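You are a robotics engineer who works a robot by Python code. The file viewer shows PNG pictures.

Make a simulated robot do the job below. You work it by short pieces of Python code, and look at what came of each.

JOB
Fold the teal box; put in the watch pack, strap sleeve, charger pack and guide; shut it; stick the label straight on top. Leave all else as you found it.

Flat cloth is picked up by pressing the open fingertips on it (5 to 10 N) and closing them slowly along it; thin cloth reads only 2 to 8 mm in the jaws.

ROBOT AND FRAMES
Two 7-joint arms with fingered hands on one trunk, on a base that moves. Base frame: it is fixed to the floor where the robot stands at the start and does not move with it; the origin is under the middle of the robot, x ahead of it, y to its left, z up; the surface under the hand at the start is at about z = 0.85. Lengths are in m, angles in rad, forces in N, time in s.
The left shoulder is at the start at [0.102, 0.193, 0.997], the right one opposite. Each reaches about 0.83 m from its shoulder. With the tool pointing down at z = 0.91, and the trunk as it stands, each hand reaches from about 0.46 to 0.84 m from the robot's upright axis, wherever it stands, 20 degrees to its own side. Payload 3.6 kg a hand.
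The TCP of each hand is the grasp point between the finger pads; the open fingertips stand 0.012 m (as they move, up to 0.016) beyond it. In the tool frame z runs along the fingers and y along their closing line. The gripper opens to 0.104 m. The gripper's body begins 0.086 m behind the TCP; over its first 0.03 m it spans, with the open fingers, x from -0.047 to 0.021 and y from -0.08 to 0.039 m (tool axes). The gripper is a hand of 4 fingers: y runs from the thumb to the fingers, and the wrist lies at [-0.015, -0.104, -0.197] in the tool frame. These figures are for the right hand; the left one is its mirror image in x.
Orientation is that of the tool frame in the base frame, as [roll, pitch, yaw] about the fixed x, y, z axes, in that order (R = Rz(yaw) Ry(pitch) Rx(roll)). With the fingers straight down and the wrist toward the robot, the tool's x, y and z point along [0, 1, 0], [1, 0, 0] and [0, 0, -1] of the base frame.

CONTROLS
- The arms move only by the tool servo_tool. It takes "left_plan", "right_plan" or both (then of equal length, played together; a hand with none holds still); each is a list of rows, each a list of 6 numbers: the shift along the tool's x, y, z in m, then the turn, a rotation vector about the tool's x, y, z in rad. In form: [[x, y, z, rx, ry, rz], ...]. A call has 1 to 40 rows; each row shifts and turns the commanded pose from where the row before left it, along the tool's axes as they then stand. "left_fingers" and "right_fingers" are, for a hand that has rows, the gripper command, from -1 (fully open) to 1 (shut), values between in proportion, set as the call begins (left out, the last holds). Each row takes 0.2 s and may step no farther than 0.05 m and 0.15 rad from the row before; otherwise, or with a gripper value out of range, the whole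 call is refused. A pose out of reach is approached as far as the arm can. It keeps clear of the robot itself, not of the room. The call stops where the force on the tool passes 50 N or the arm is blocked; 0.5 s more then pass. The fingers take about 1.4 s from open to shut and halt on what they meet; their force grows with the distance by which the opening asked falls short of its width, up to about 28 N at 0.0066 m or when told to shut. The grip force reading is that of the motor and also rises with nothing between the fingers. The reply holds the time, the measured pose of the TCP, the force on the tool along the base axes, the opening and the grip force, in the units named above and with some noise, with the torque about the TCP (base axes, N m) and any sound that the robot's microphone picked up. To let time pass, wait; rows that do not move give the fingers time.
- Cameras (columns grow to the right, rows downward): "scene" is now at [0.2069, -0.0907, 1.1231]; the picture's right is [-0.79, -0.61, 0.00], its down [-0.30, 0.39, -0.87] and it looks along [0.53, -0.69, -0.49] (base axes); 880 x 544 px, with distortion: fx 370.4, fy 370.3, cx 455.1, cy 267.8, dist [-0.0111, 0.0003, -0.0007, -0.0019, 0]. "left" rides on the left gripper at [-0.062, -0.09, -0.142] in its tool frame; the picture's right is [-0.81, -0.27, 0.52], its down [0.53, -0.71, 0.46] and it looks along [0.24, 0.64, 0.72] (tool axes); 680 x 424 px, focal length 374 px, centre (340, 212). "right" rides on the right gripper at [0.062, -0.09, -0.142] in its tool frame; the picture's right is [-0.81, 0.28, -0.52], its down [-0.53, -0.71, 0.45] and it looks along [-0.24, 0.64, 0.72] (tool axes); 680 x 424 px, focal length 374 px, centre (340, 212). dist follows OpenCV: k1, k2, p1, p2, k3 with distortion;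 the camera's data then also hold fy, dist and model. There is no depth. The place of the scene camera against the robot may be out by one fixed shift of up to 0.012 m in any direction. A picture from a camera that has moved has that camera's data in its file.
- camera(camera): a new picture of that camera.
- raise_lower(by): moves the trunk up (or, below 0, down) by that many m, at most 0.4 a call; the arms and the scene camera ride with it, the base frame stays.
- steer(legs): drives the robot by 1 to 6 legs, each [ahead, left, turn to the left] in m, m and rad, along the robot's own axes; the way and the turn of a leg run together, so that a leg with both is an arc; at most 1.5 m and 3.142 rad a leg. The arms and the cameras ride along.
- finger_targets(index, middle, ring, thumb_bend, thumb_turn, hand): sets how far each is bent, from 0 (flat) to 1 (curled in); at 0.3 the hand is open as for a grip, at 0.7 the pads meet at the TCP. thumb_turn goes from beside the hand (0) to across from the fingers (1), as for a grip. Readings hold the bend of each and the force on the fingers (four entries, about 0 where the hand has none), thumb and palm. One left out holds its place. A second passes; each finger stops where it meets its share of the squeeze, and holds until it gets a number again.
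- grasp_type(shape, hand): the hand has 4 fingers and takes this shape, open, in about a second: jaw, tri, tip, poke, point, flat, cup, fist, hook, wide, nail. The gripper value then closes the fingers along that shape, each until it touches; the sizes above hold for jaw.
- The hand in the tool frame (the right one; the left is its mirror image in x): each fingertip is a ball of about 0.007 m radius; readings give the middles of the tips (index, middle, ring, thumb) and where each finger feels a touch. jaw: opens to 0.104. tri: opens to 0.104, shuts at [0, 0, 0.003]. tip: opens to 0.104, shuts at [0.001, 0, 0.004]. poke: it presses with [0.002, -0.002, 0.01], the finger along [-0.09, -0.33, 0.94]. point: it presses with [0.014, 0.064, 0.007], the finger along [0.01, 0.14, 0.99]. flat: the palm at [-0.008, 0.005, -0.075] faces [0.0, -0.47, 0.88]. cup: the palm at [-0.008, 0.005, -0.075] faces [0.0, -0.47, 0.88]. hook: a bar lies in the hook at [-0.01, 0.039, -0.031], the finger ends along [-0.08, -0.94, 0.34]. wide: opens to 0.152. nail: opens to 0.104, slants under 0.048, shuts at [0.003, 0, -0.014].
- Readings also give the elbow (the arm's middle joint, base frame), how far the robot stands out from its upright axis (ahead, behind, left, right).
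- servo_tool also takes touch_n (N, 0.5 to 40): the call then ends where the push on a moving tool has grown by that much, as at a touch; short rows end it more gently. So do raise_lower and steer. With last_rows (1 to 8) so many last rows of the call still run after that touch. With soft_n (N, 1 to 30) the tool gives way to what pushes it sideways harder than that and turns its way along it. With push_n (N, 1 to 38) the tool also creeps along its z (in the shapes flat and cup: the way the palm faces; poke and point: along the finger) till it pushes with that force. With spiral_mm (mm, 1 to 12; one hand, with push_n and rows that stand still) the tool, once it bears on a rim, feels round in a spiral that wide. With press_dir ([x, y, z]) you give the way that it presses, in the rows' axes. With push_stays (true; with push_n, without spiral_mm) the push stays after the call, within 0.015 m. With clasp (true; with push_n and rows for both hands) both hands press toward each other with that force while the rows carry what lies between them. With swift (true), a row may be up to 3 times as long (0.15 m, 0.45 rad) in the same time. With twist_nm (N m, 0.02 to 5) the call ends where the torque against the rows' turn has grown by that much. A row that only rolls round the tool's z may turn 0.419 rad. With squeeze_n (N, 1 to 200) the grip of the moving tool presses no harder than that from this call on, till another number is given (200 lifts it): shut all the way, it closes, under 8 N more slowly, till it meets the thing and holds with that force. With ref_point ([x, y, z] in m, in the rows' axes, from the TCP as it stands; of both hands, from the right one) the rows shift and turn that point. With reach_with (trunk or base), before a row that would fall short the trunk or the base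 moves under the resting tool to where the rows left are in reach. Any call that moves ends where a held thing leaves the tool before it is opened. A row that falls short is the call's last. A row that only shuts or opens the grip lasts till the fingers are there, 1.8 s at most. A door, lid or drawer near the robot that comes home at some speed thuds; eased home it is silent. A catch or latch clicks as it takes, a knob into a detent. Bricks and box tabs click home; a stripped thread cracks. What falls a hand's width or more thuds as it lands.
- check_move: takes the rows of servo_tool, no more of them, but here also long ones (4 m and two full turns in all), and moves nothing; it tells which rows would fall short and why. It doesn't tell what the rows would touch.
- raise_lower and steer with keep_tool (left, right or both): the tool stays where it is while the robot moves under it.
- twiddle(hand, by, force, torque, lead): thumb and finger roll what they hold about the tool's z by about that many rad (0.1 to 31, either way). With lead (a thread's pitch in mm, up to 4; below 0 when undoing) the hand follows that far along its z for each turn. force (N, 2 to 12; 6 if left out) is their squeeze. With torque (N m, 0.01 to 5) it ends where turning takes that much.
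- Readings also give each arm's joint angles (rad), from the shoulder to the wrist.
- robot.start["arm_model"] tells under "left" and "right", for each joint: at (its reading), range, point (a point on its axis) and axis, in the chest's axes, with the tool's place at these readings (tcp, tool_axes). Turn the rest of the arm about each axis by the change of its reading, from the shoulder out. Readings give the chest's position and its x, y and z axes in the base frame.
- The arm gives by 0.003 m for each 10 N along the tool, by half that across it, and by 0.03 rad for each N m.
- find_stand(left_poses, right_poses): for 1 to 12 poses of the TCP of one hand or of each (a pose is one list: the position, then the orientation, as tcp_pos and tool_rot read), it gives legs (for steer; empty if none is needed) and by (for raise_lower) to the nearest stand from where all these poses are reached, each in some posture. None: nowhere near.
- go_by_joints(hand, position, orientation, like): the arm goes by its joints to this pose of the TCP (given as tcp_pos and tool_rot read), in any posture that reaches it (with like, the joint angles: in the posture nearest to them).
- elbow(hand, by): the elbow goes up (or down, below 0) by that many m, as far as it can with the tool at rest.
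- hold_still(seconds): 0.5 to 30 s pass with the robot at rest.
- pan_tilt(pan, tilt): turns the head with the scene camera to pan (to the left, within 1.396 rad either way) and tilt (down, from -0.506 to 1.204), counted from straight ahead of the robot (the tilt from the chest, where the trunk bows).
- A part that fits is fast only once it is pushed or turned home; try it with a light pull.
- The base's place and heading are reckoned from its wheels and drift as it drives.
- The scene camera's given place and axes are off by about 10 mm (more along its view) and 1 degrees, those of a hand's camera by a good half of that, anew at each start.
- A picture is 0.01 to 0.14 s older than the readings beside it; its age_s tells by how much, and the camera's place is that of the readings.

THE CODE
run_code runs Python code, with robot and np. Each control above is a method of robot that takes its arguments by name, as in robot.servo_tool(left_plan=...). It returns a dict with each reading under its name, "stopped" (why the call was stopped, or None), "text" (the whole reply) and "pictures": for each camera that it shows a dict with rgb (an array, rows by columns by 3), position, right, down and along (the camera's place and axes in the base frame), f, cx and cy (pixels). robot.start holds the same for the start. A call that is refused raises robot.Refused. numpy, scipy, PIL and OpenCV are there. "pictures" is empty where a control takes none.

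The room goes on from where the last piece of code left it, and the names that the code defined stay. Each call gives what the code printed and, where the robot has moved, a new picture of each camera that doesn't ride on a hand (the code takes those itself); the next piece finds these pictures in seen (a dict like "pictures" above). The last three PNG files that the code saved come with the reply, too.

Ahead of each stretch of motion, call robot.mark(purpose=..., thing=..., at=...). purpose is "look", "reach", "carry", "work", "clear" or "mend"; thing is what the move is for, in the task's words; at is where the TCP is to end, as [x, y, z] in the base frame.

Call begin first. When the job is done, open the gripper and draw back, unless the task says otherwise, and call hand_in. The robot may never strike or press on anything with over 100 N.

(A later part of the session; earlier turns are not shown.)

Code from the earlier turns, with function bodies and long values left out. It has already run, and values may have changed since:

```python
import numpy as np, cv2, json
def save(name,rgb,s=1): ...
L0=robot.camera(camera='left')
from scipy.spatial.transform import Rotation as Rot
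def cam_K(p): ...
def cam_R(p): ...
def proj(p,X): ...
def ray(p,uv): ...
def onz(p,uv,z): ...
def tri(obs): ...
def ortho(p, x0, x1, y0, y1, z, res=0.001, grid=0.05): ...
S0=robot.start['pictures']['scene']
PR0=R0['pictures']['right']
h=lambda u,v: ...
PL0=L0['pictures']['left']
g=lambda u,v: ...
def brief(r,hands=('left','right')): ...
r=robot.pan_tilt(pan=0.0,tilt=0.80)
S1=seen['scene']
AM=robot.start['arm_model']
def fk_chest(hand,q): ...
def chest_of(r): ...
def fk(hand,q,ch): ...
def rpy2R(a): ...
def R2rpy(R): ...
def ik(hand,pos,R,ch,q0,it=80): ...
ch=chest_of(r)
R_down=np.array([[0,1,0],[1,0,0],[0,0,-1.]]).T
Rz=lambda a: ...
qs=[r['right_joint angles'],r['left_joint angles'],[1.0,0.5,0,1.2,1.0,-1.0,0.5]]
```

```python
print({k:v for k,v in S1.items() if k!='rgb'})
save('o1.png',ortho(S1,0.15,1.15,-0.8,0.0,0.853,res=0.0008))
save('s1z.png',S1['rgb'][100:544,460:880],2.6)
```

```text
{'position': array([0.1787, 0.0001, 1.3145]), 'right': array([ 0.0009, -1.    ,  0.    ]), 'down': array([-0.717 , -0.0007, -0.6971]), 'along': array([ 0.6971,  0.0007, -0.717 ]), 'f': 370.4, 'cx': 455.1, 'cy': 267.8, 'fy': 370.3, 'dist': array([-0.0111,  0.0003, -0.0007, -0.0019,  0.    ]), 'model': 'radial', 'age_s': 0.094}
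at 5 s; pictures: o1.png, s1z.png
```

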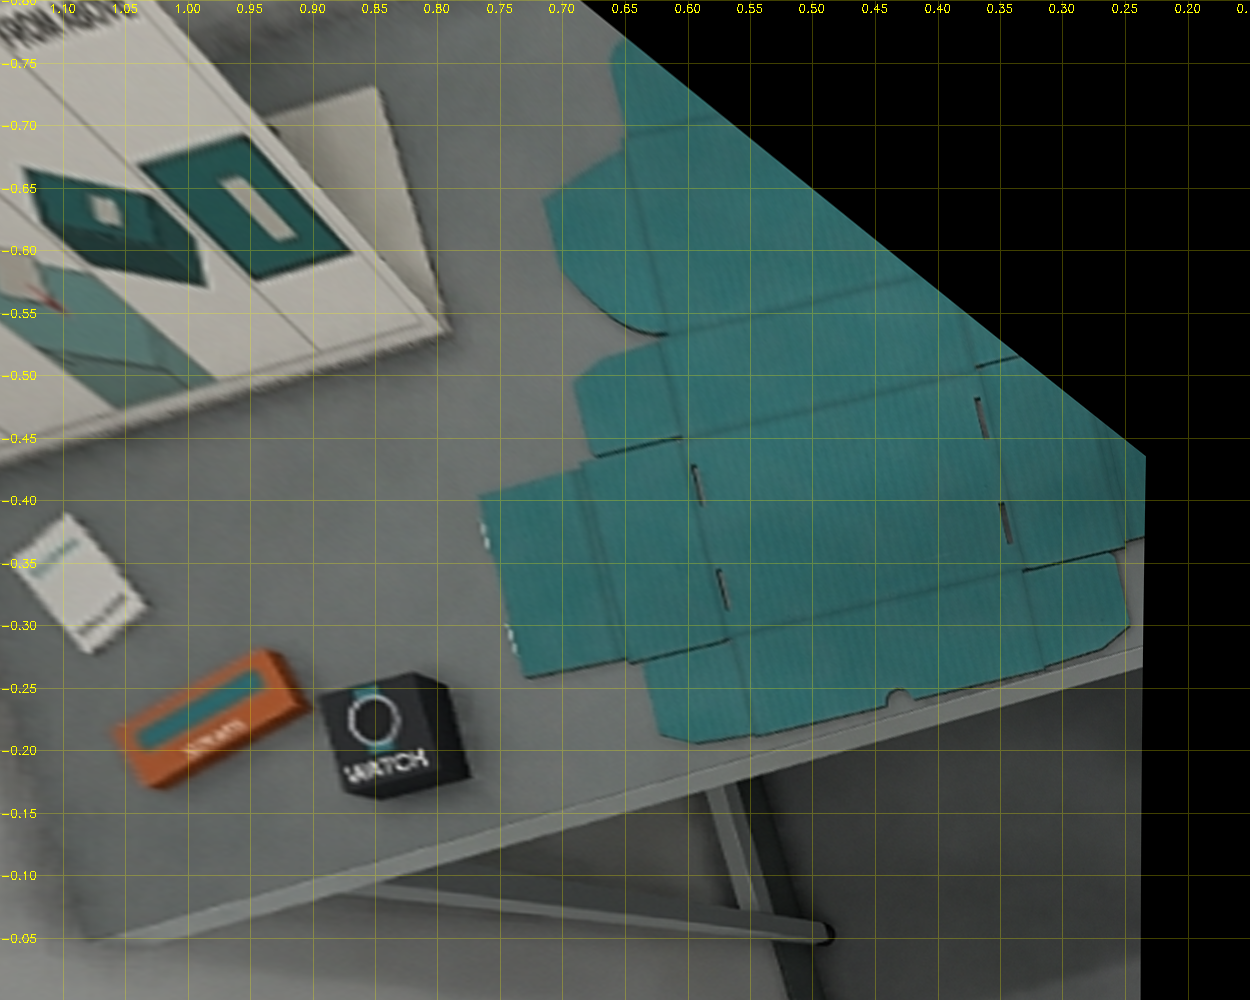

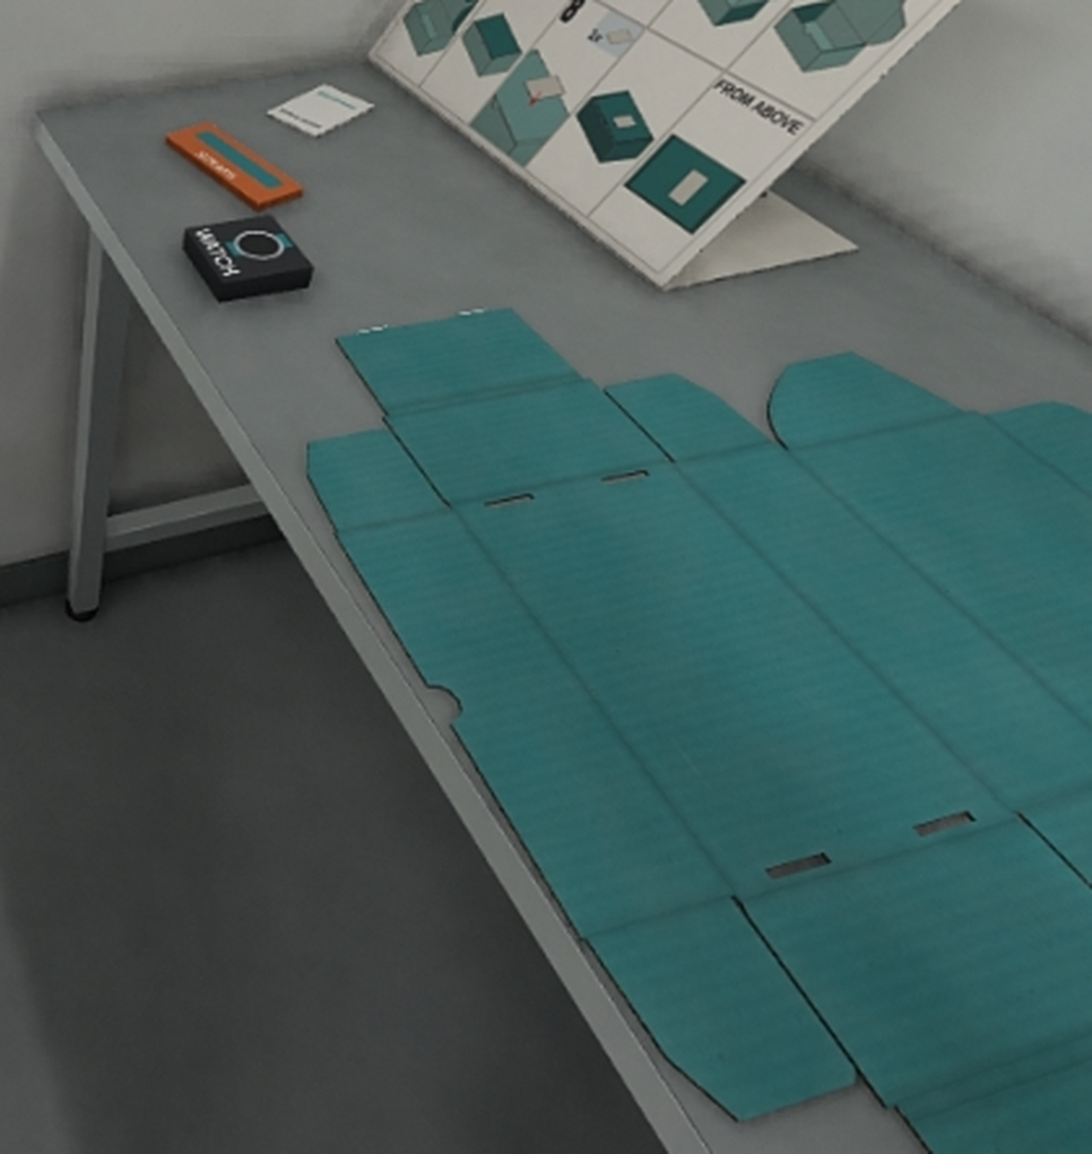

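```python
print('card TR',tri([(S0,(383,63)),(S1,(872,58))]))
print('card BR',tri([(S0,(358,219)),(S1,(717,211))]))
print('card TL',tri([(S0,(225,66)),(S1,(686,3))]))
top=tri([(S0,(383,63)),(S1,(872,58))])[0]
if top[2]<1.14:
    robot.mark(purpose='reach',thing='teal box',at=[0.0,-0.28,1.21])
    r=robot.steer(legs=[[0.192,0.304,-1.322]])
    print(r['text'])
```

```text
card TR (array([ 0.8754, -0.7165,  1.1173]), [0.003592857660070078, 0.003592857660070136])
card BR (array([ 0.8317, -0.5678,  0.8217]), [0.006932047446242406, 0.006932047446242535])
card TL (array([ 1.3318, -0.5938,  1.1108]), [0.004569203860670486, 0.0045692038606706745])
time_s: 8.8
left_tcp_pos: [0.7722, -0.3312, 1.1708]
left_tool_rot: [3.14, 0.004, 0.301]
left_ft_force: [-0.6, 0.2, 0.3]
left_wrist_torque: [-0.04, -0.01, 0.04]
left_finger_gap: 0.1034
left_grip_force: 0.1
left_shape: jaw
left_bend: [0.3, 0.3, 0.3, 0.3, 0.97]
left_finger forces: [0.0, 0.0, 0.0, 0.0, 0.0, 0.1]
left_fingertips: [[-0.0065, 0.0581, 0.0031], [0.0111, 0.0585, 0.0046], [0.0281, 0.0597, 0.0008], [0.0, -0.059, 0.0019]]
left_joint angles: [1.672, 0.89, -0.557, 1.695, 1.042, -1.778, 0.452]
left_elbow: [0.7975, -0.0181, 1.1731]
right_tcp_pos: [0.0209, -0.2943, 1.2109]
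right_tool_rot: [3.141, -0.002, 0.301]
right_ft_force: [0.2, 0.2, -0.3]
right_wrist_torque: [0.03, -0.02, -0.02]
right_finger_gap: 0.1035
right_grip_force: 0.0
right_shape: jaw
right_bend: [0.3, 0.3, 0.3, 0.3, 0.97]
right_finger forces: [0.1, 0.0, 0.0, 0.1, 0.0, 0.0]
right_fingertips: [[0.0063, 0.058, 0.0026], [-0.0107, 0.0592, 0.0038], [-0.0283, 0.0587, -0.0008], [-0.0003, -0.059, 0.0013]]
right_joint angles: [0.38, 1.325, 1.098, 2.197, 1.653, -2.004, 0.45]
right_elbow: [-0.146, -0.1063, 1.1621]
trunk travel left (down, up): [-0.443, 0.093]
robot x, y, heading: [0.3139, 0.105, -1.273]
stands out: [0.632, 0.26, 0.503, 0.567]
chest position: [0.326, 0.0688, 1.221]
chest axes: [[0.2694, -0.8723, -0.408], [0.9555, 0.2951, -0.0001], [0.1205, -0.3898, 0.913]]
head pan, tilt: [0.002, 0.799]
cut short: leg 1
at 9 s; pictures: scene
```

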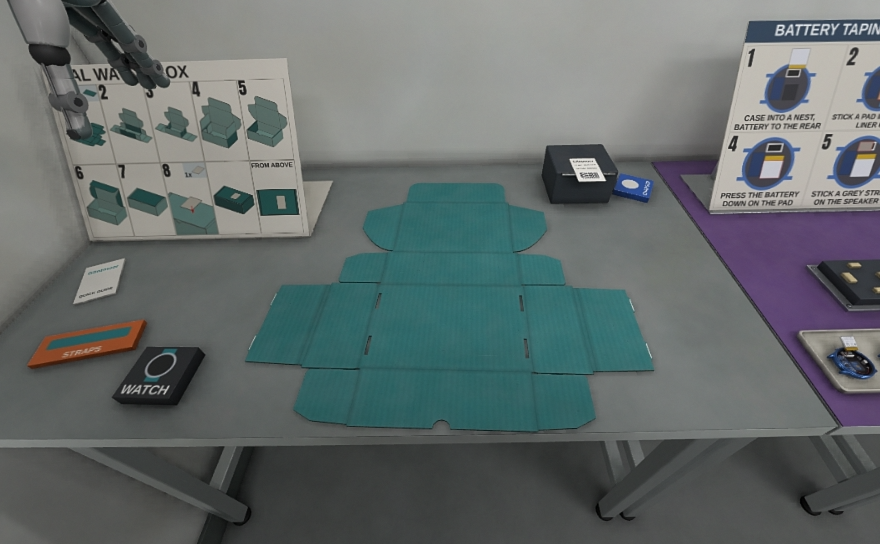

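```python
print(r['stopped'], [k for k in r.keys()])
S2=seen['scene']; print({k:v for k,v in S2.items() if k!='rgb'})
save('s2.png',S2['rgb'],2)
save('o2.png',ortho(S2,-0.1,1.2,-1.05,0.0,0.853,res=0.0008))
L1=robot.camera(camera='left')['pictures']['left']; R1=robot.camera(camera='right')['pictures']['right']
save('lr.png',np.vstack([L1['rgb'],R1['rgb']]),1.4)
```

```text
None ['stopped', 'text', 'time_s', 'left_tcp_pos', 'left_tool_rot', 'left_ft_force', 'left_wrist_torque', 'left_finger_gap', 'left_grip_force', 'left_shape', 'left_bend', 'left_finger forces', 'left_fingertips', 'left_joint angles', 'left_elbow', 'right_tcp_pos', 'right_tool_rot', 'right_ft_force', 'right_wrist_torque', 'right_finger_gap', 'right_grip_force', 'right_shape', 'right_bend', 'right_finger forces', 'right_fingertips', 'right_joint angles', 'right_elbow', 'trunk travel left (down, up)', 'robot x, y, heading', 'stands out', 'chest position', 'chest axes', 'head pan, tilt', 'cut short', 'pictures']
{'position': array([ 0.3668, -0.0617,  1.3145]), 'right': array([-0.9552, -0.2961,  0.0001]), 'down': array([-0.2124,  0.685 , -0.6969]), 'along': array([ 0.2063, -0.6657, -0.7172]), 'f': 370.4, 'cx': 455.1, 'cy': 267.8, 'fy': 370.3, 'dist': array([-0.0111,  0.0003, -0.0007, -0.0019,  0.    ]), 'model': 'radial', 'age_s': 0.087}
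at 9 s; pictures: s2.png, o2.png, lr.png
```

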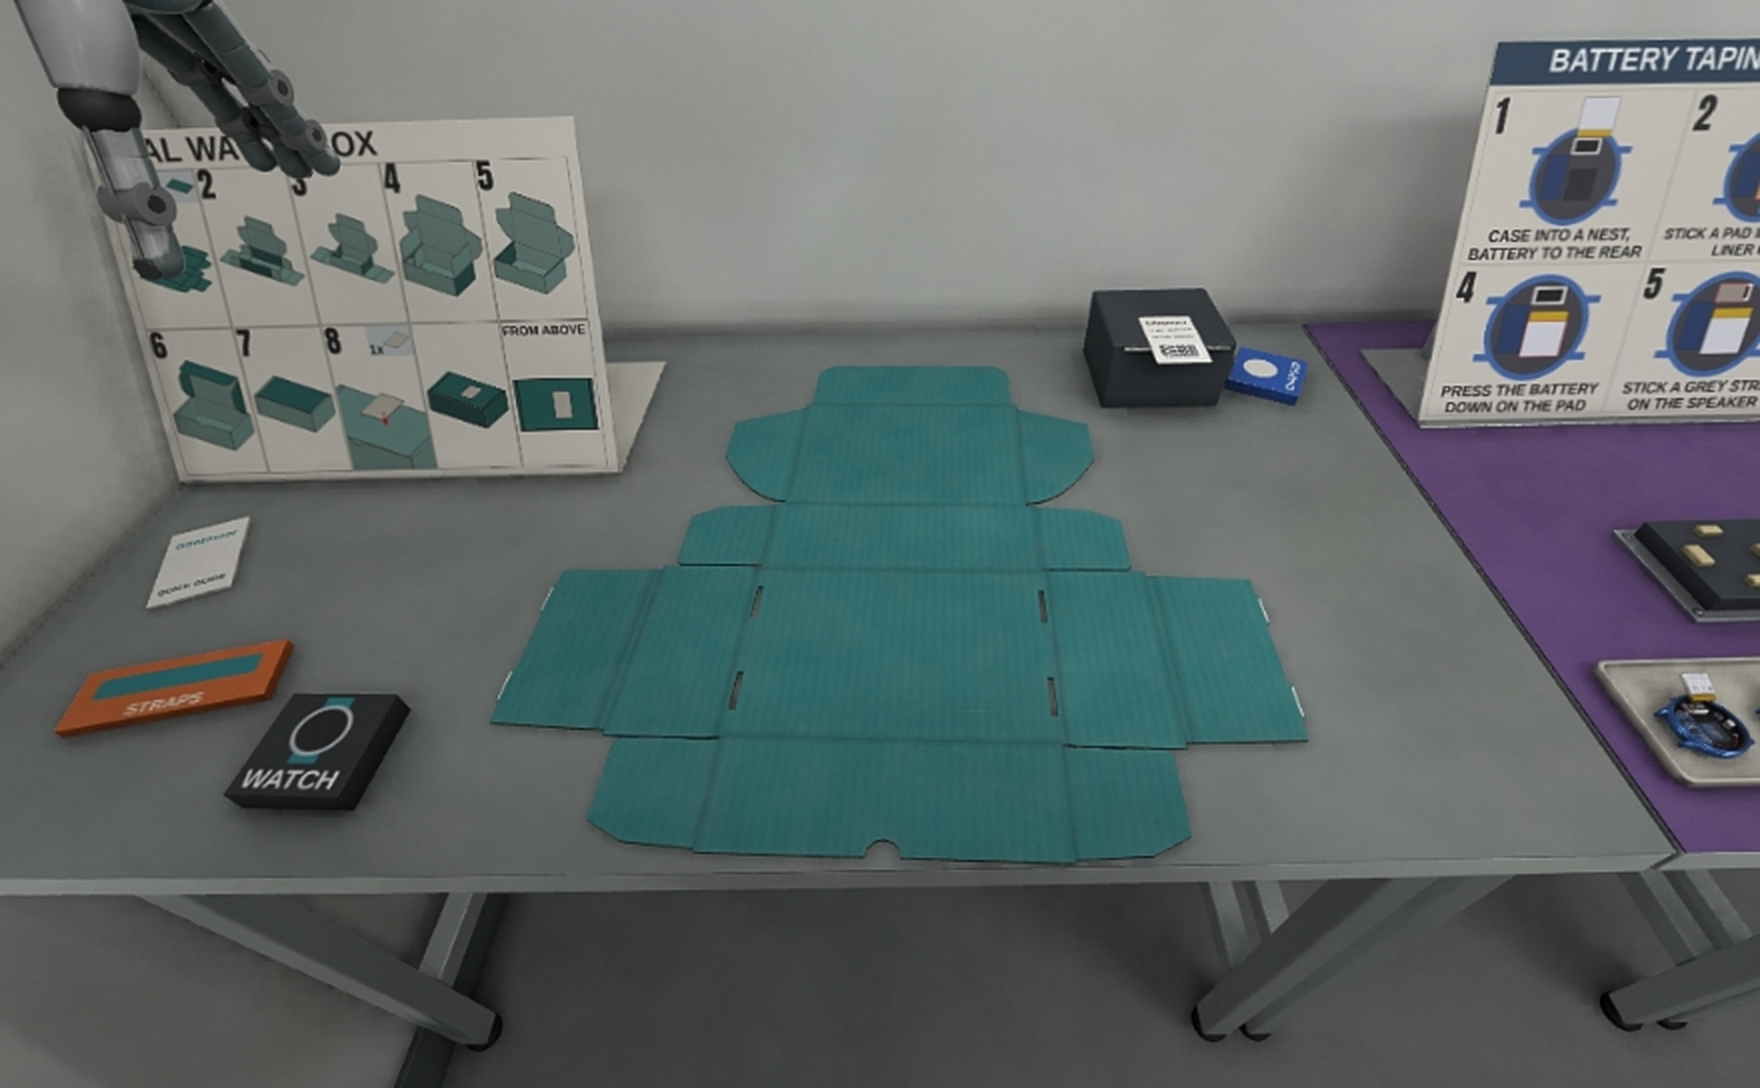

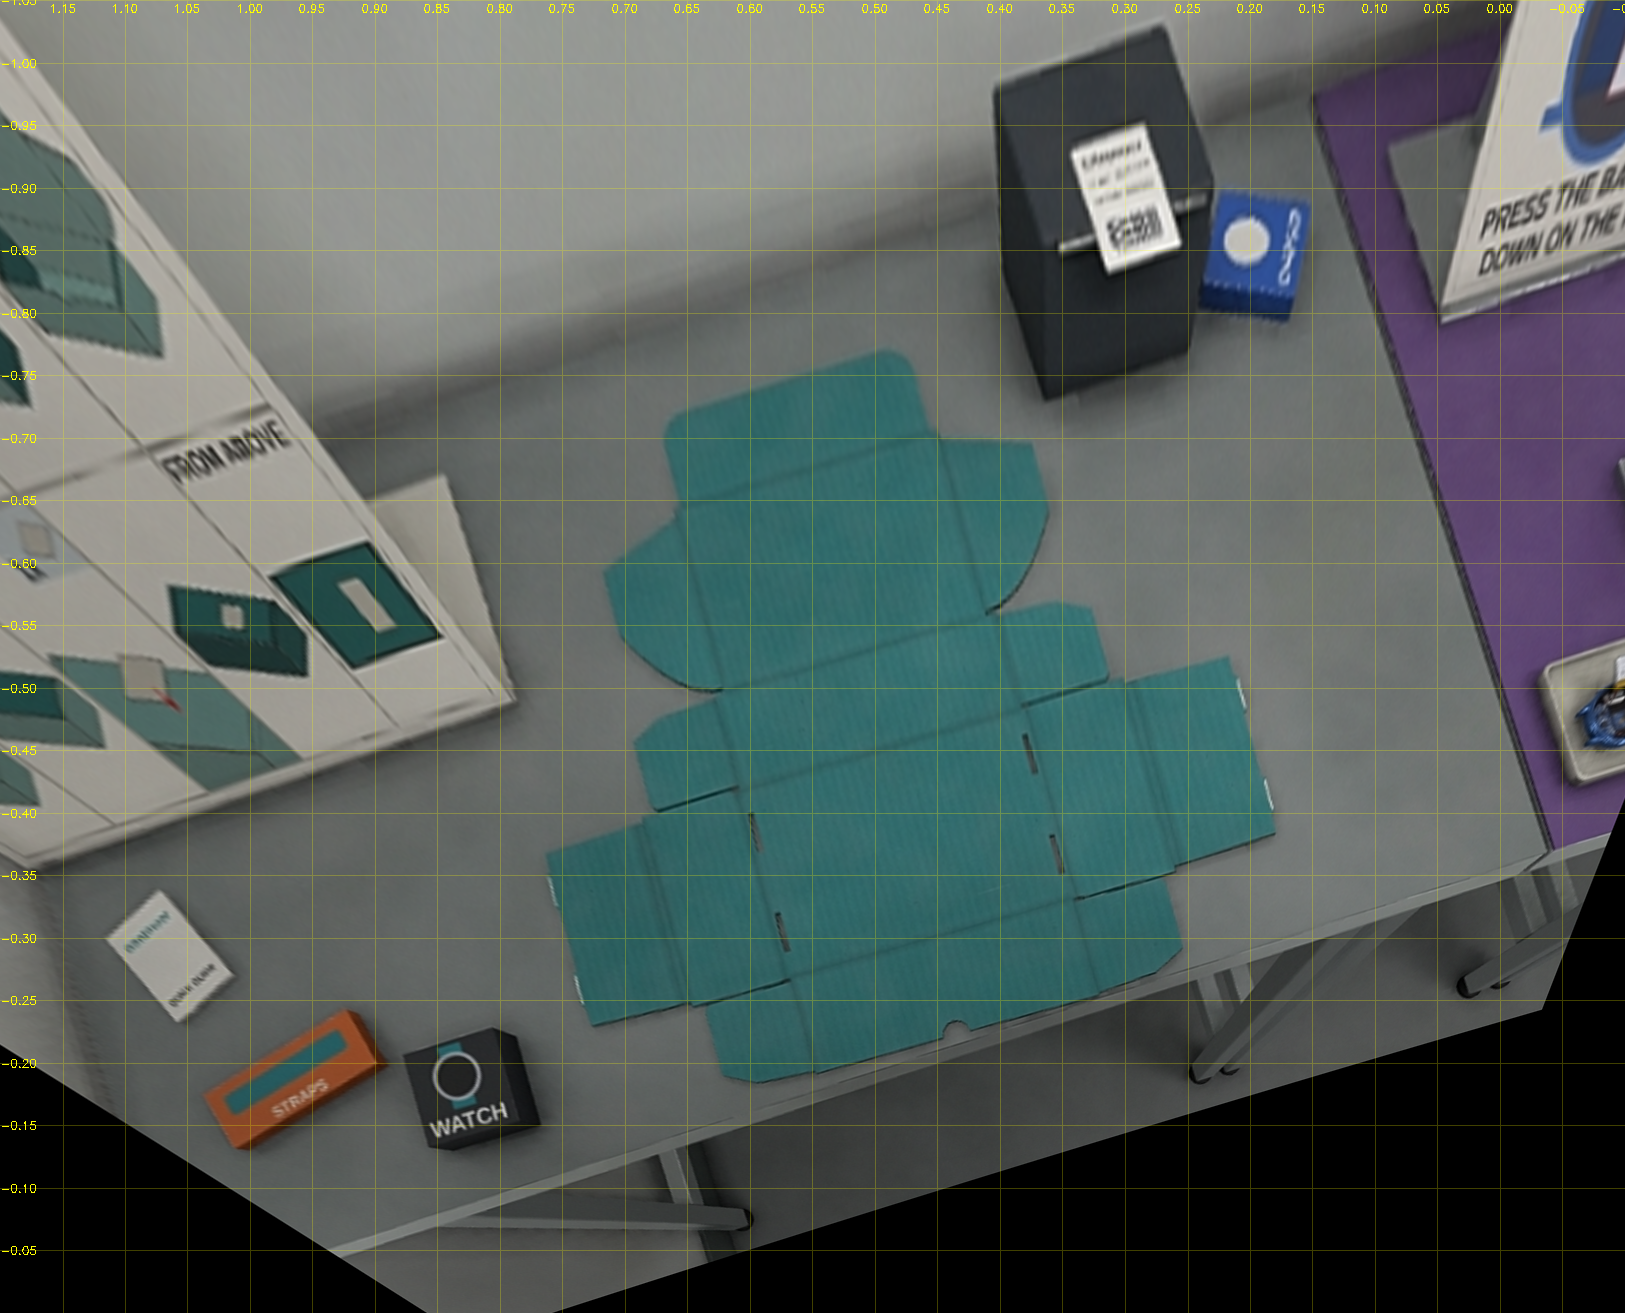

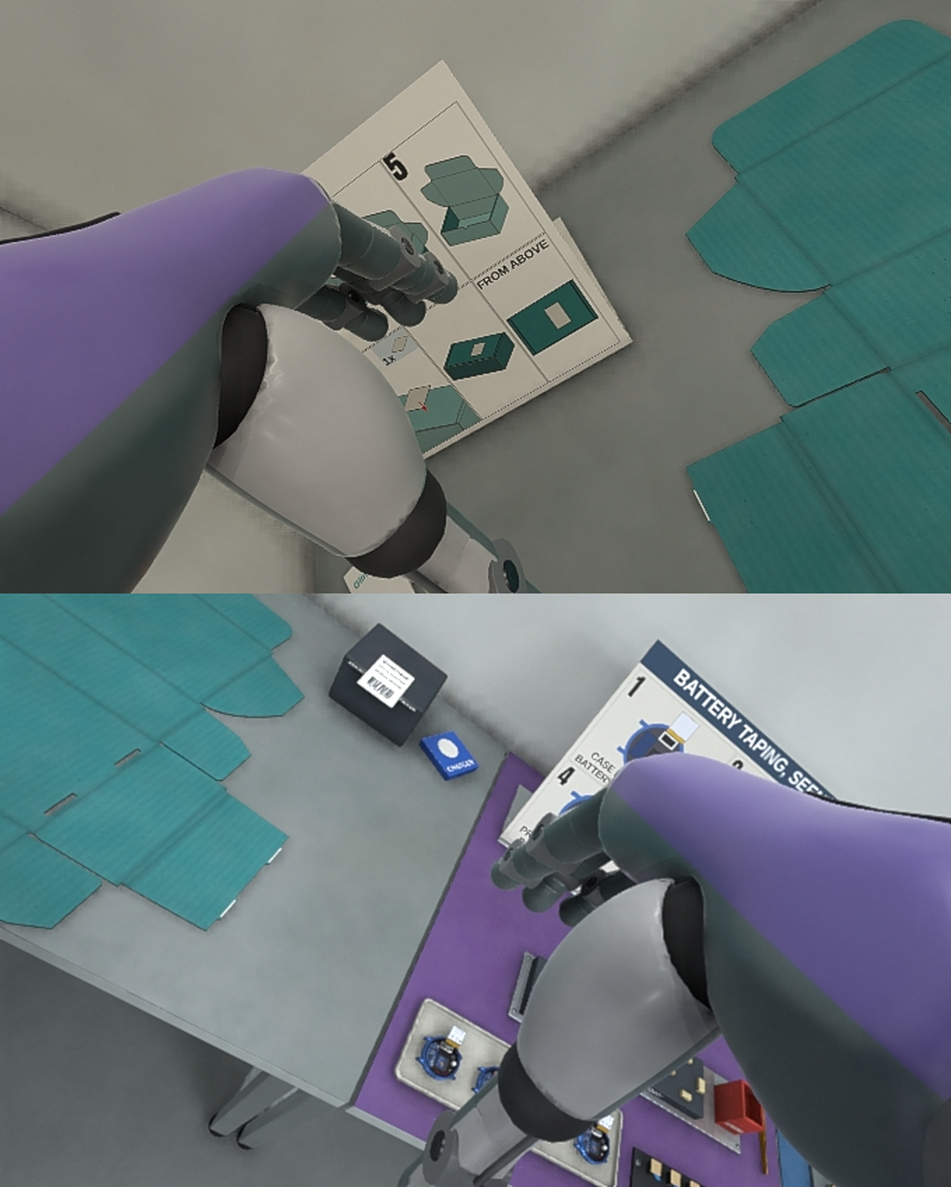

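```python
def frame(cx,cy,hd,z=0.0):
    T=np.eye(4); T[:3,1]=[np.cos(hd),np.sin(hd),0]; T[:3,0]=[np.sin(hd),-np.cos(hd),0]; T[:3,3]=[cx,cy,z]; return T
def tf(T,X): X=np.array(X,float); return X@T[:3,:3].T+T[:3,3]
def itf(T,X): X=np.array(X,float); return (X-T[:3,3])@T[:3,:3]
def orthoB(p,T,u0,u1,v0,v1,z,res=0.0005,grid=0.02,gain=1.0):
    us=np.arange(u0,u1,res); vs=np.arange(v1,v0,-res)
    U,V=np.meshgrid(us,vs)
    uv=proj(p,tf(T,np.c_[U.ravel(),V.ravel(),np.full(U.size,z)])).astype(np.float32)
    im=cv2.remap(np.ascontiguousarray(p['rgb']).astype(np.uint8),uv[:,0].reshape(U.shape),uv[:,1].reshape(U.shape),cv2.INTER_CUBIC)
    im=np.clip(im*float(gain),0,255).astype(np.uint8)
    if grid:
        ov=im.copy()
        for x in np.arange(np.ceil(u0/grid)*grid,u1,grid):
            c=int(round((x-u0)/res)); cv2.line(ov,(c,0),(c,im.shape[0]),(255,255,0),1)
        for y in np.arange(np.ceil(v0/grid)*grid,v1,grid):
            r_=int(round((v1-y)/res)); cv2.line(ov,(0,r_),(im.shape[1],r_),(255,255,0),1)
        im=cv2.addWeighted(im,0.85,ov,0.15,0)
        for x in np.arange(np.ceil(u0/grid)*grid,u1,grid):
            c=int(round((x-u0)/res)); cv2.putText(im,'%d'%round(x*1000),(c-14,12),0,0.38,(255,255,0),1)
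        for y in np.arange(np.ceil(v0/grid)*grid,v1,grid):
            r_=int(round((v1-y)/res)); cv2.putText(im,'%d'%round(y*1000),(0,r_+4),0,0.38,(255,255,0),1)
    return im
TB=frame(0.4715,-0.3745,np.radians(-74.2),0.85)
save('o2.png',orthoB(S2,TB,-0.31,0.31,-0.2,0.41,0.003,gain=1.6))
save('o1.png',orthoB(PR0,frame(0.453,-0.388,np.radians(-77.5),0.85),-0.31,0.31,-0.2,0.2,0.003,gain=1.3))
save('o3.png',orthoB(R1,TB,-0.1,0.31,-0.2,0.41,0.003,gain=1.3))
```

```text
at 9 s; pictures: o2.png, o1.png, o3.png
```

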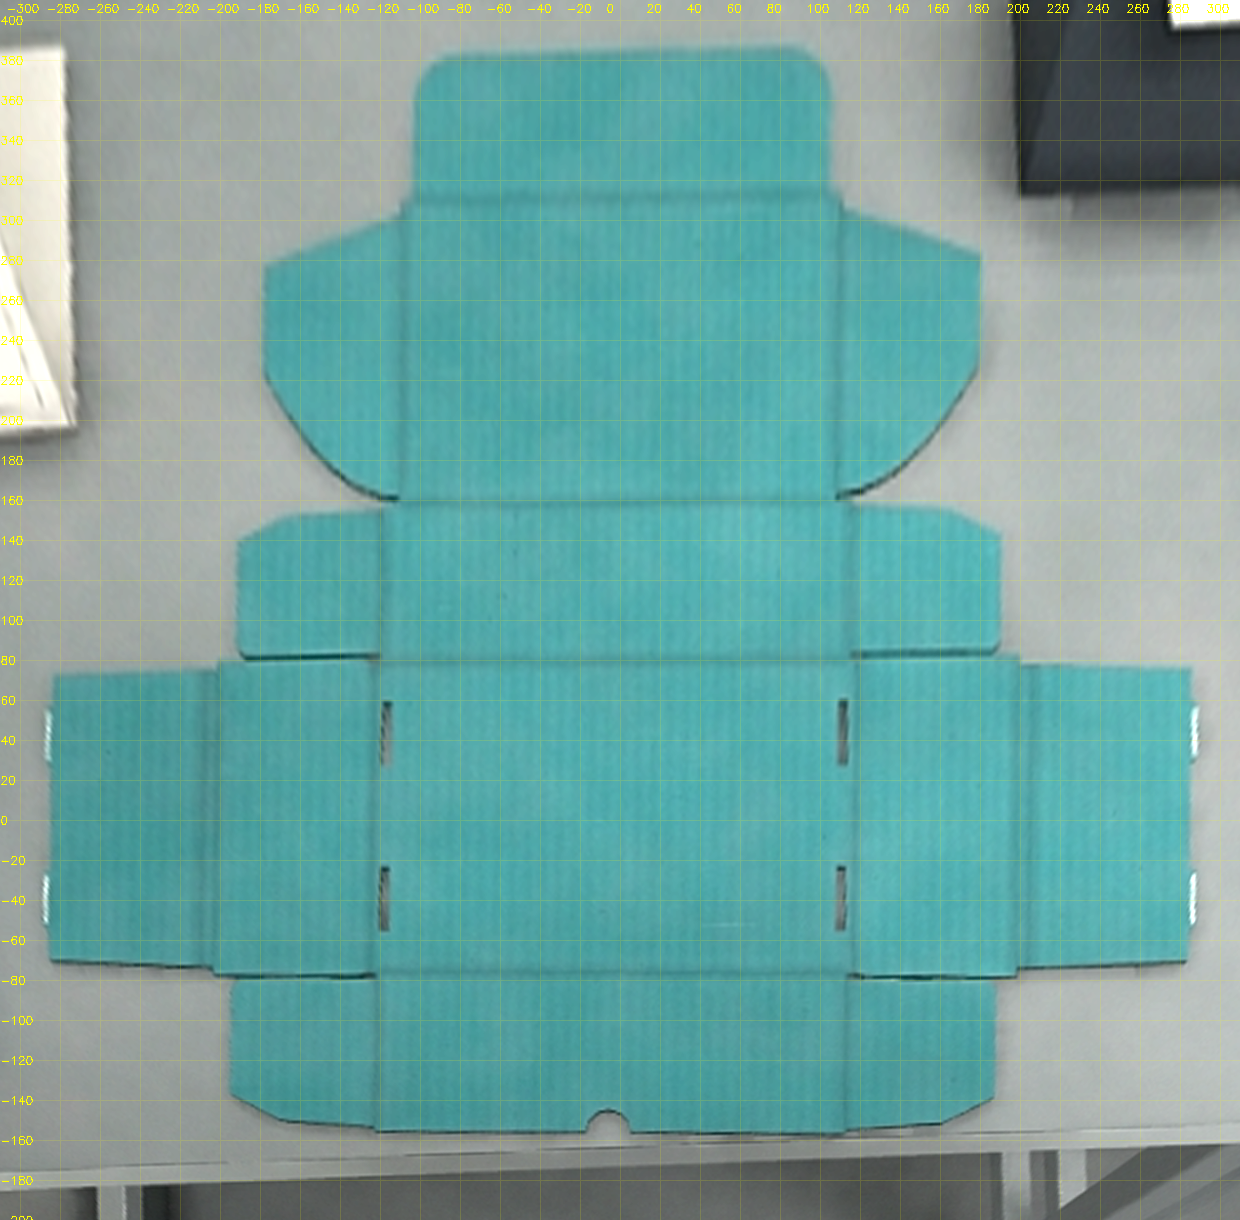

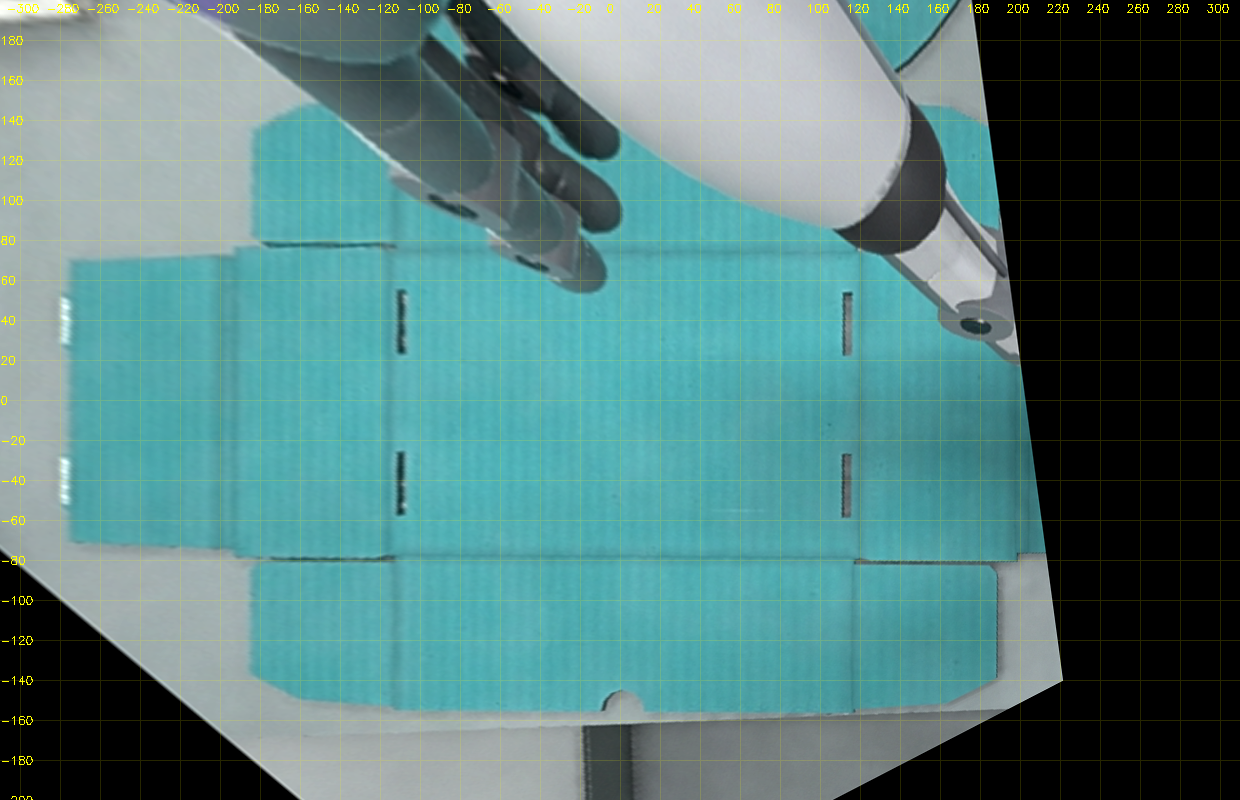

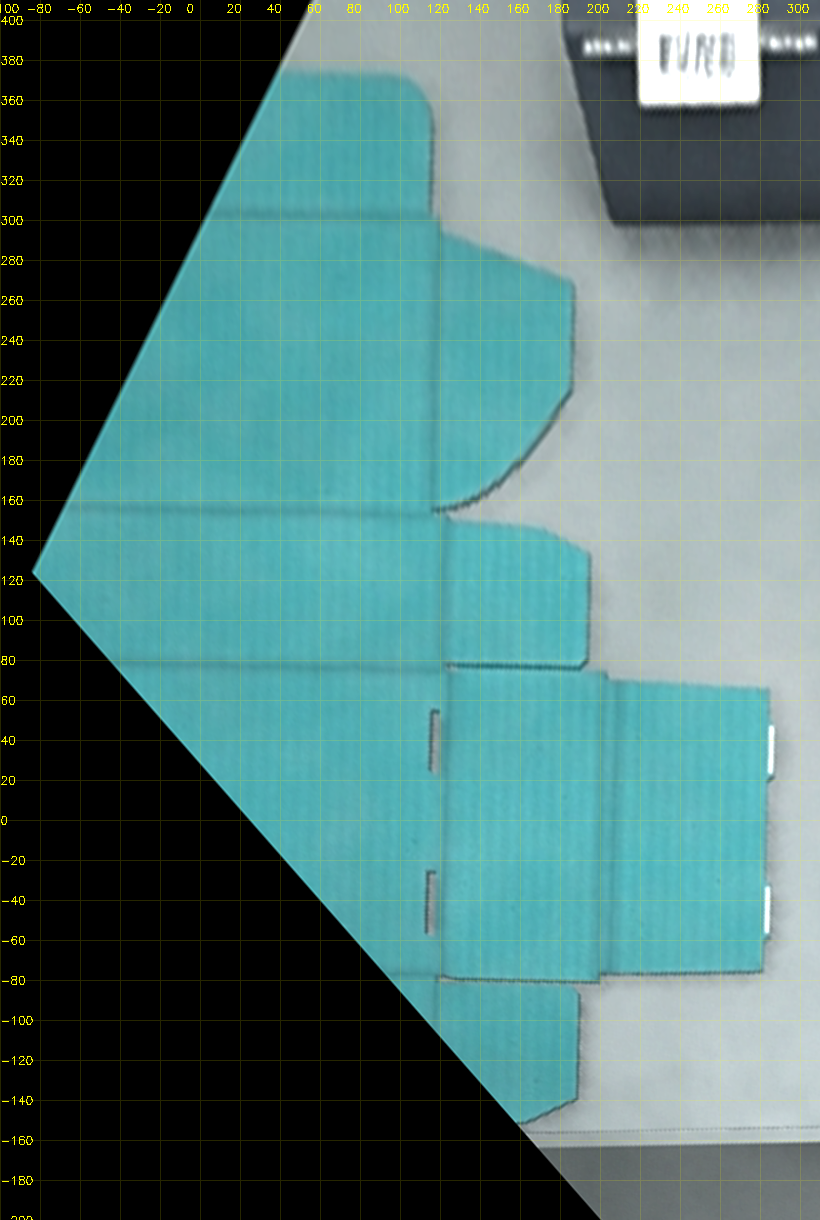

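```python
from scipy.optimize import least_squares
from scipy.ndimage import map_coordinates, gaussian_filter
DIM=dict(A=119,B=78,H=78,Ae=116,E=188,Hs=78,Rg=8,Hi=76,Al=108,Ld=150,Wg=177,Af=103,Fl=70,Bi0=74.5,Bi1=71.5,So=78.5,sl=113.5)
ANG=['F','Bk','lid','flap','FR','FL','BR','BL','WR','WL','SR','SL','R1R','R1L','R2R','R2L']
def hinge(pt,ax,ang):
    T=np.eye(4); R=Rot.from_rotvec(np.array(ax,float)*ang).as_matrix(); p_=np.array(pt,float)*1e-3
    T[:3,:3]=R; T[:3,3]=p_-R@p_; return T
def panels(D,a):
    g_=lambda k:np.radians(a.get(k,0.0)); P={'base':np.eye(4)}
    P['F']=hinge([0,-D['B'],0],[-1,0,0],g_('F')); P['Bk']=hinge([0,D['B'],0],[1,0,0],g_('Bk'))
    P['lid']=P['Bk']@hinge([0,D['B']+D['H'],0],[1,0,0],g_('lid'))
    P['flap']=P['lid']@hinge([0,D['B']+D['H']+D['Ld'],0],[1,0,0],g_('flap'))
    for s,n in((1,'R'),(-1,'L')):
        P['F'+n]=P['F']@hinge([s*D['Ae'],0,0],[0,-s,0],g_('F'+n))
        P['B'+n]=P['Bk']@hinge([s*D['Ae'],0,0],[0,-s,0],g_('B'+n))
        P['W'+n]=P['lid']@hinge([s*D['Al'],0,0],[0,-s,0],g_('W'+n))
        P['S'+n]=hinge([s*D['A'],0,0],[0,-s,0],g_('S'+n))
        P['R1'+n]=P['S'+n]@hinge([s*(D['A']+D['Hs']),0,0],[0,-s,0],g_('R1'+n))
        P['R2'+n]=P['R1'+n]@hinge([s*(D['A']+D['Hs']+D['Rg']),0,0],[0,-s,0],g_('R2'+n))
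    return P
def polys(D):
    A,B,H,Ae,E=D['A'],D['B'],D['H'],D['Ae'],D['E']; L0_=B+H; L1_=L0_+D['Ld']; Al=D['Al']; Af=D['Af']; F1=L1_+D['Fl']
    Q={'base':[(-A,-B),(A,-B),(A,B),(-A,B)],'F':[(-Ae,-B),(-Ae,-L0_),(Ae,-L0_),(Ae,-B)],'Bk':[(-Ae,B),(Ae,B),(Ae,L0_),(-Ae,L0_)],
       'lid':[(-Al,L0_),(Al,L0_),(Al,L1_),(-Al,L1_)],'flap':[(-Af,L1_),(Af,L1_),(Af,F1-18),(Af-5,F1-5),(Af-18,F1),(-Af+18,F1),(-Af+5,F1-5),(-Af,F1-18)]}
    for s,n in((1,'R'),(-1,'L')):
        ear=[(Ae,B+2),(E-2,B+2),(E,B+5),(E,L0_-18),(E-26,L0_-6),(Ae,L0_-3)]
        Q['F'+n]=[(s*x,-y) for x,y in ear]; Q['B'+n]=[(s*x,y) for x,y in ear]
        Q['W'+n]=[(s*x,y) for x,y in [(Al,L0_+2),(Al+15,L0_+5),(Al+35,L0_+18),(Al+53,L0_+39),(D['Wg'],L0_+63),(D['Wg'],L1_-32),(Al,L1_-7)]]
        a1=A+D['Hs']; a2=a1+D['Rg']; a3=a2+D['Hi']
        Q['S'+n]=[(s*A,-D['So']),(s*a1,-D['So']),(s*a1,D['So']),(s*A,D['So'])]
        Q['R1'+n]=[(s*a1,-D['Bi0']),(s*a2,-D['Bi0']),(s*a2,D['Bi0']),(s*a1,D['Bi0'])]
        Q['R2'+n]=[(s*a2,-D['Bi0']),(s*a3,-D['Bi1']),(s*a3,D['Bi1']),(s*a2,D['Bi0'])]
    return Q
def segs(D):
    # (panel, p0, p1, kind, outward dir) kind e: teal edge, c: dark line
    A,B,H,Ae,E=D['A'],D['B'],D['H'],D['Ae'],D['E']; L0_=B+H; L1_=L0_+D['Ld']; Al=D['Al']; Af=D['Af']; F1=L1_+D['Fl']
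    S=[('base',(-105,-B),(105,-B),'c',(0,1)),('base',(-105,B),(105,B),'c',(0,1)),('Bk',(-100,L0_),(100,L0_),'c',(0,1)),('lid',(-95,L1_),(95,L1_),'c',(0,1)),('flap',(-78,F1),(78,F1),'e',(0,1))]
    for s,n in((1,'R'),(-1,'L')):
        a1=A+D['Hs']; a2=a1+D['Rg']; a3=a2+D['Hi']
        S+=[('F',(s*20,-L0_),(s*108,-L0_),'e',(0,-1)),('F',(s*Ae,-88),(s*Ae,-148),'c',(s,0)),('Bk',(s*Ae,88),(s*Ae,148),'c',(s,0)),
            ('F'+n,(s*E,-90),(s*E,-132),'e',(s,0)),('B'+n,(s*E,90),(s*E,132),'e',(s,0)),
            ('F'+n,(s*(E-22),-(L0_-7.85)),(s*(E-4),-(L0_-16.15)),'e',(s*.42,-.9)),('B'+n,(s*(E-22),(L0_-7.85)),(s*(E-4),(L0_-16.15)),'e',(s*.42,.9)),
            ('lid',(s*Al,170),(s*Al,290),'c',(s,0)),('W'+n,(s*D['Wg'],226),(s*D['Wg'],268),'e',(s,0)),('flap',(s*Af,316),(s*Af,350),'e',(s,0)),
            ('base',(s*A,-18),(s*A,18),'c',(s,0)),('R2'+n,(s*a3,-20),(s*a3,20),'e',(s,0)),('R2'+n,(s*a3,58),(s*a3,67),'e',(s,0)),('R2'+n,(s*a3,-58),(s*a3,-67),'e',(s,0))]
        for t in(1,-1):
            S+=[('R2'+n,(s*(a2+4),t*(D['Bi0']-.16)),(s*(a3-4),t*(D['Bi1']+.16)),'e',(0,t)),('base',(s*D['sl'],t*30),(s*D['sl'],t*50),'s',(s,0))]
    return S
CAL={'scene':np.zeros(6),'left':np.zeros(6),'right':np.zeros(6)}
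def corr(p,c,odo=None):
    q=dict(p); R=cam_R(p); pos=np.array(p['position'])+c[:3]@R; R=Rot.from_rotvec(c[3:]).as_matrix()@R
    if odo is not None:
        Z=Rz(odo[2]); pos=Z@pos+[odo[0],odo[1],0]; R=R@Z.T
    q['position']=pos; q['right'],q['down'],q['along']=R; return q
def draw(p,T,D,a,s=2,crop=None,only=None,gain=1.3):
    im=cv2.resize(np.clip(np.asarray(p['rgb'])*gain,0,255).astype(np.uint8),None,fx=s,fy=s,interpolation=cv2.INTER_CUBIC)
    P=panels(D,a)
    for k,pl in polys(D).items():
        if only and k not in only: continue
        X=np.c_[np.array(pl,float)*1e-3,np.zeros(len(pl))]; X=np.r_[X,X[:1]]
        X=np.concatenate([np.linspace(X[i],X[i+1],6) for i in range(len(pl))])
        uv=(proj(p,tf(T@P[k],X))+.5)*s-.5
        for i in range(len(uv)-1):
            if uv[i:i+2].min()>-5000: cv2.line(im,tuple(np.round(uv[i]*4).astype(int)),tuple(np.round(uv[i+1]*4).astype(int)),(255,60,60),1,cv2.LINE_AA,2)
    if crop: im=im[int(crop[2]*s):int(crop[3]*s),int(crop[0]*s):int(crop[1]*s)]
    return im
def mosaic(ims,cols):
    H_=max(i.shape[0] for i in ims); W_=max(i.shape[1] for i in ims); rows=(len(ims)+cols-1)//cols
    M=np.zeros((H_*rows,W_*cols,3),np.uint8)
    for k,i in enumerate(ims): M[(k//cols)*H_:(k//cols)*H_+i.shape[0],(k%cols)*W_:(k%cols)*W_+i.shape[1]]=i
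    return M
def zoom(p,c,w=30,s=8,gain=1.4,marks=()):
    x0=int(round(c[0]))-w; y0=int(round(c[1]))-w
    M=np.array([[s,0,(-x0+.5)*s-.5],[0,s,(-y0+.5)*s-.5]],float)
    im=cv2.warpAffine(np.clip(np.asarray(p['rgb'])*gain,0,255).astype(np.uint8),M,(2*w*s,2*w*s),flags=cv2.INTER_CUBIC)
    for k in range((x0//10+1)*10,x0+2*w,10): cv2.putText(im,str(k),(int((k-x0+.5)*s)-12,12),0,.4,(255,255,0),1); cv2.line(im,(int((k-x0+.5)*s),14),(int((k-x0+.5)*s),22),(255,255,0),1)
    for k in range((y0//10+1)*10,y0+2*w,10): cv2.putText(im,str(k),(0,int((k-y0+.5)*s)+4),0,.4,(255,255,0),1); cv2.line(im,(28,int((k-y0+.5)*s)),(36,int((k-y0+.5)*s)),(255,255,0),1)
    for m in marks: cv2.circle(im,(int((m[0]-x0+.5)*s),int((m[1]-y0+.5)*s)),max(2,int(m[2]*s)),(255,0,0),1,cv2.LINE_AA)
    return im
def tips_w(r,hand): return np.array(r[hand+'_fingertips'])@rpy2R(r[hand+'_tool_rot']).T+np.array(r[hand+'_tcp_pos'])
def tipmarks(p,X):
    uv=proj(p,X); d=(X-np.array(p['position']))@cam_R(p)[2]; return [(a,b,0.007*p['f']/c) for (a,b),c in zip(uv,d) if a>-1000]
r2=r
ims=[]
for p_,h_ in((S2,'left'),(L1,'left'),(R1,'right')):
    mk=tipmarks(p_,tips_w(r2,h_)); print(np.round(mk,1)); ims.append(zoom(p_,np.mean([m[:2] for m in mk[:3]],0),45,6,marks=mk))
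ims.append(zoom(S2,(80,110),45,6,marks=tipmarks(S2,tips_w(r2,'left'))))
mk=tipmarks(S0,tips_w(robot.start,'right')); print(np.round(mk,1))
ims.append(zoom(S0,(525,200),45,6,marks=mk)); ims.append(zoom(S0,(650,225),45,6,marks=mk))
save('tips.png',mosaic(ims,3))
```

```text
[[183.2  78.2   6.3]
 [168.4  79.6   6.3]
 [151.9  75.8   6.4]
 [108.  124.6   7.9]]
[[320.4 196.1  12.2]
 [297.9 213.1  11.8]
 [271.4 223.9  11.7]
 [380.4 417.6  18.6]]
[[358.  194.2  12.2]
 [380.5 209.6  11.9]
 [408.4 222.6  11.9]
 [297.  416.9  18.8]]
[[521.4 219.9   7.3]
 [528.5 215.6   7.1]
 [537.5 206.5   6.9]
 [654.2 249.5   8.7]]
at 9 s; pictures: tips.png
```

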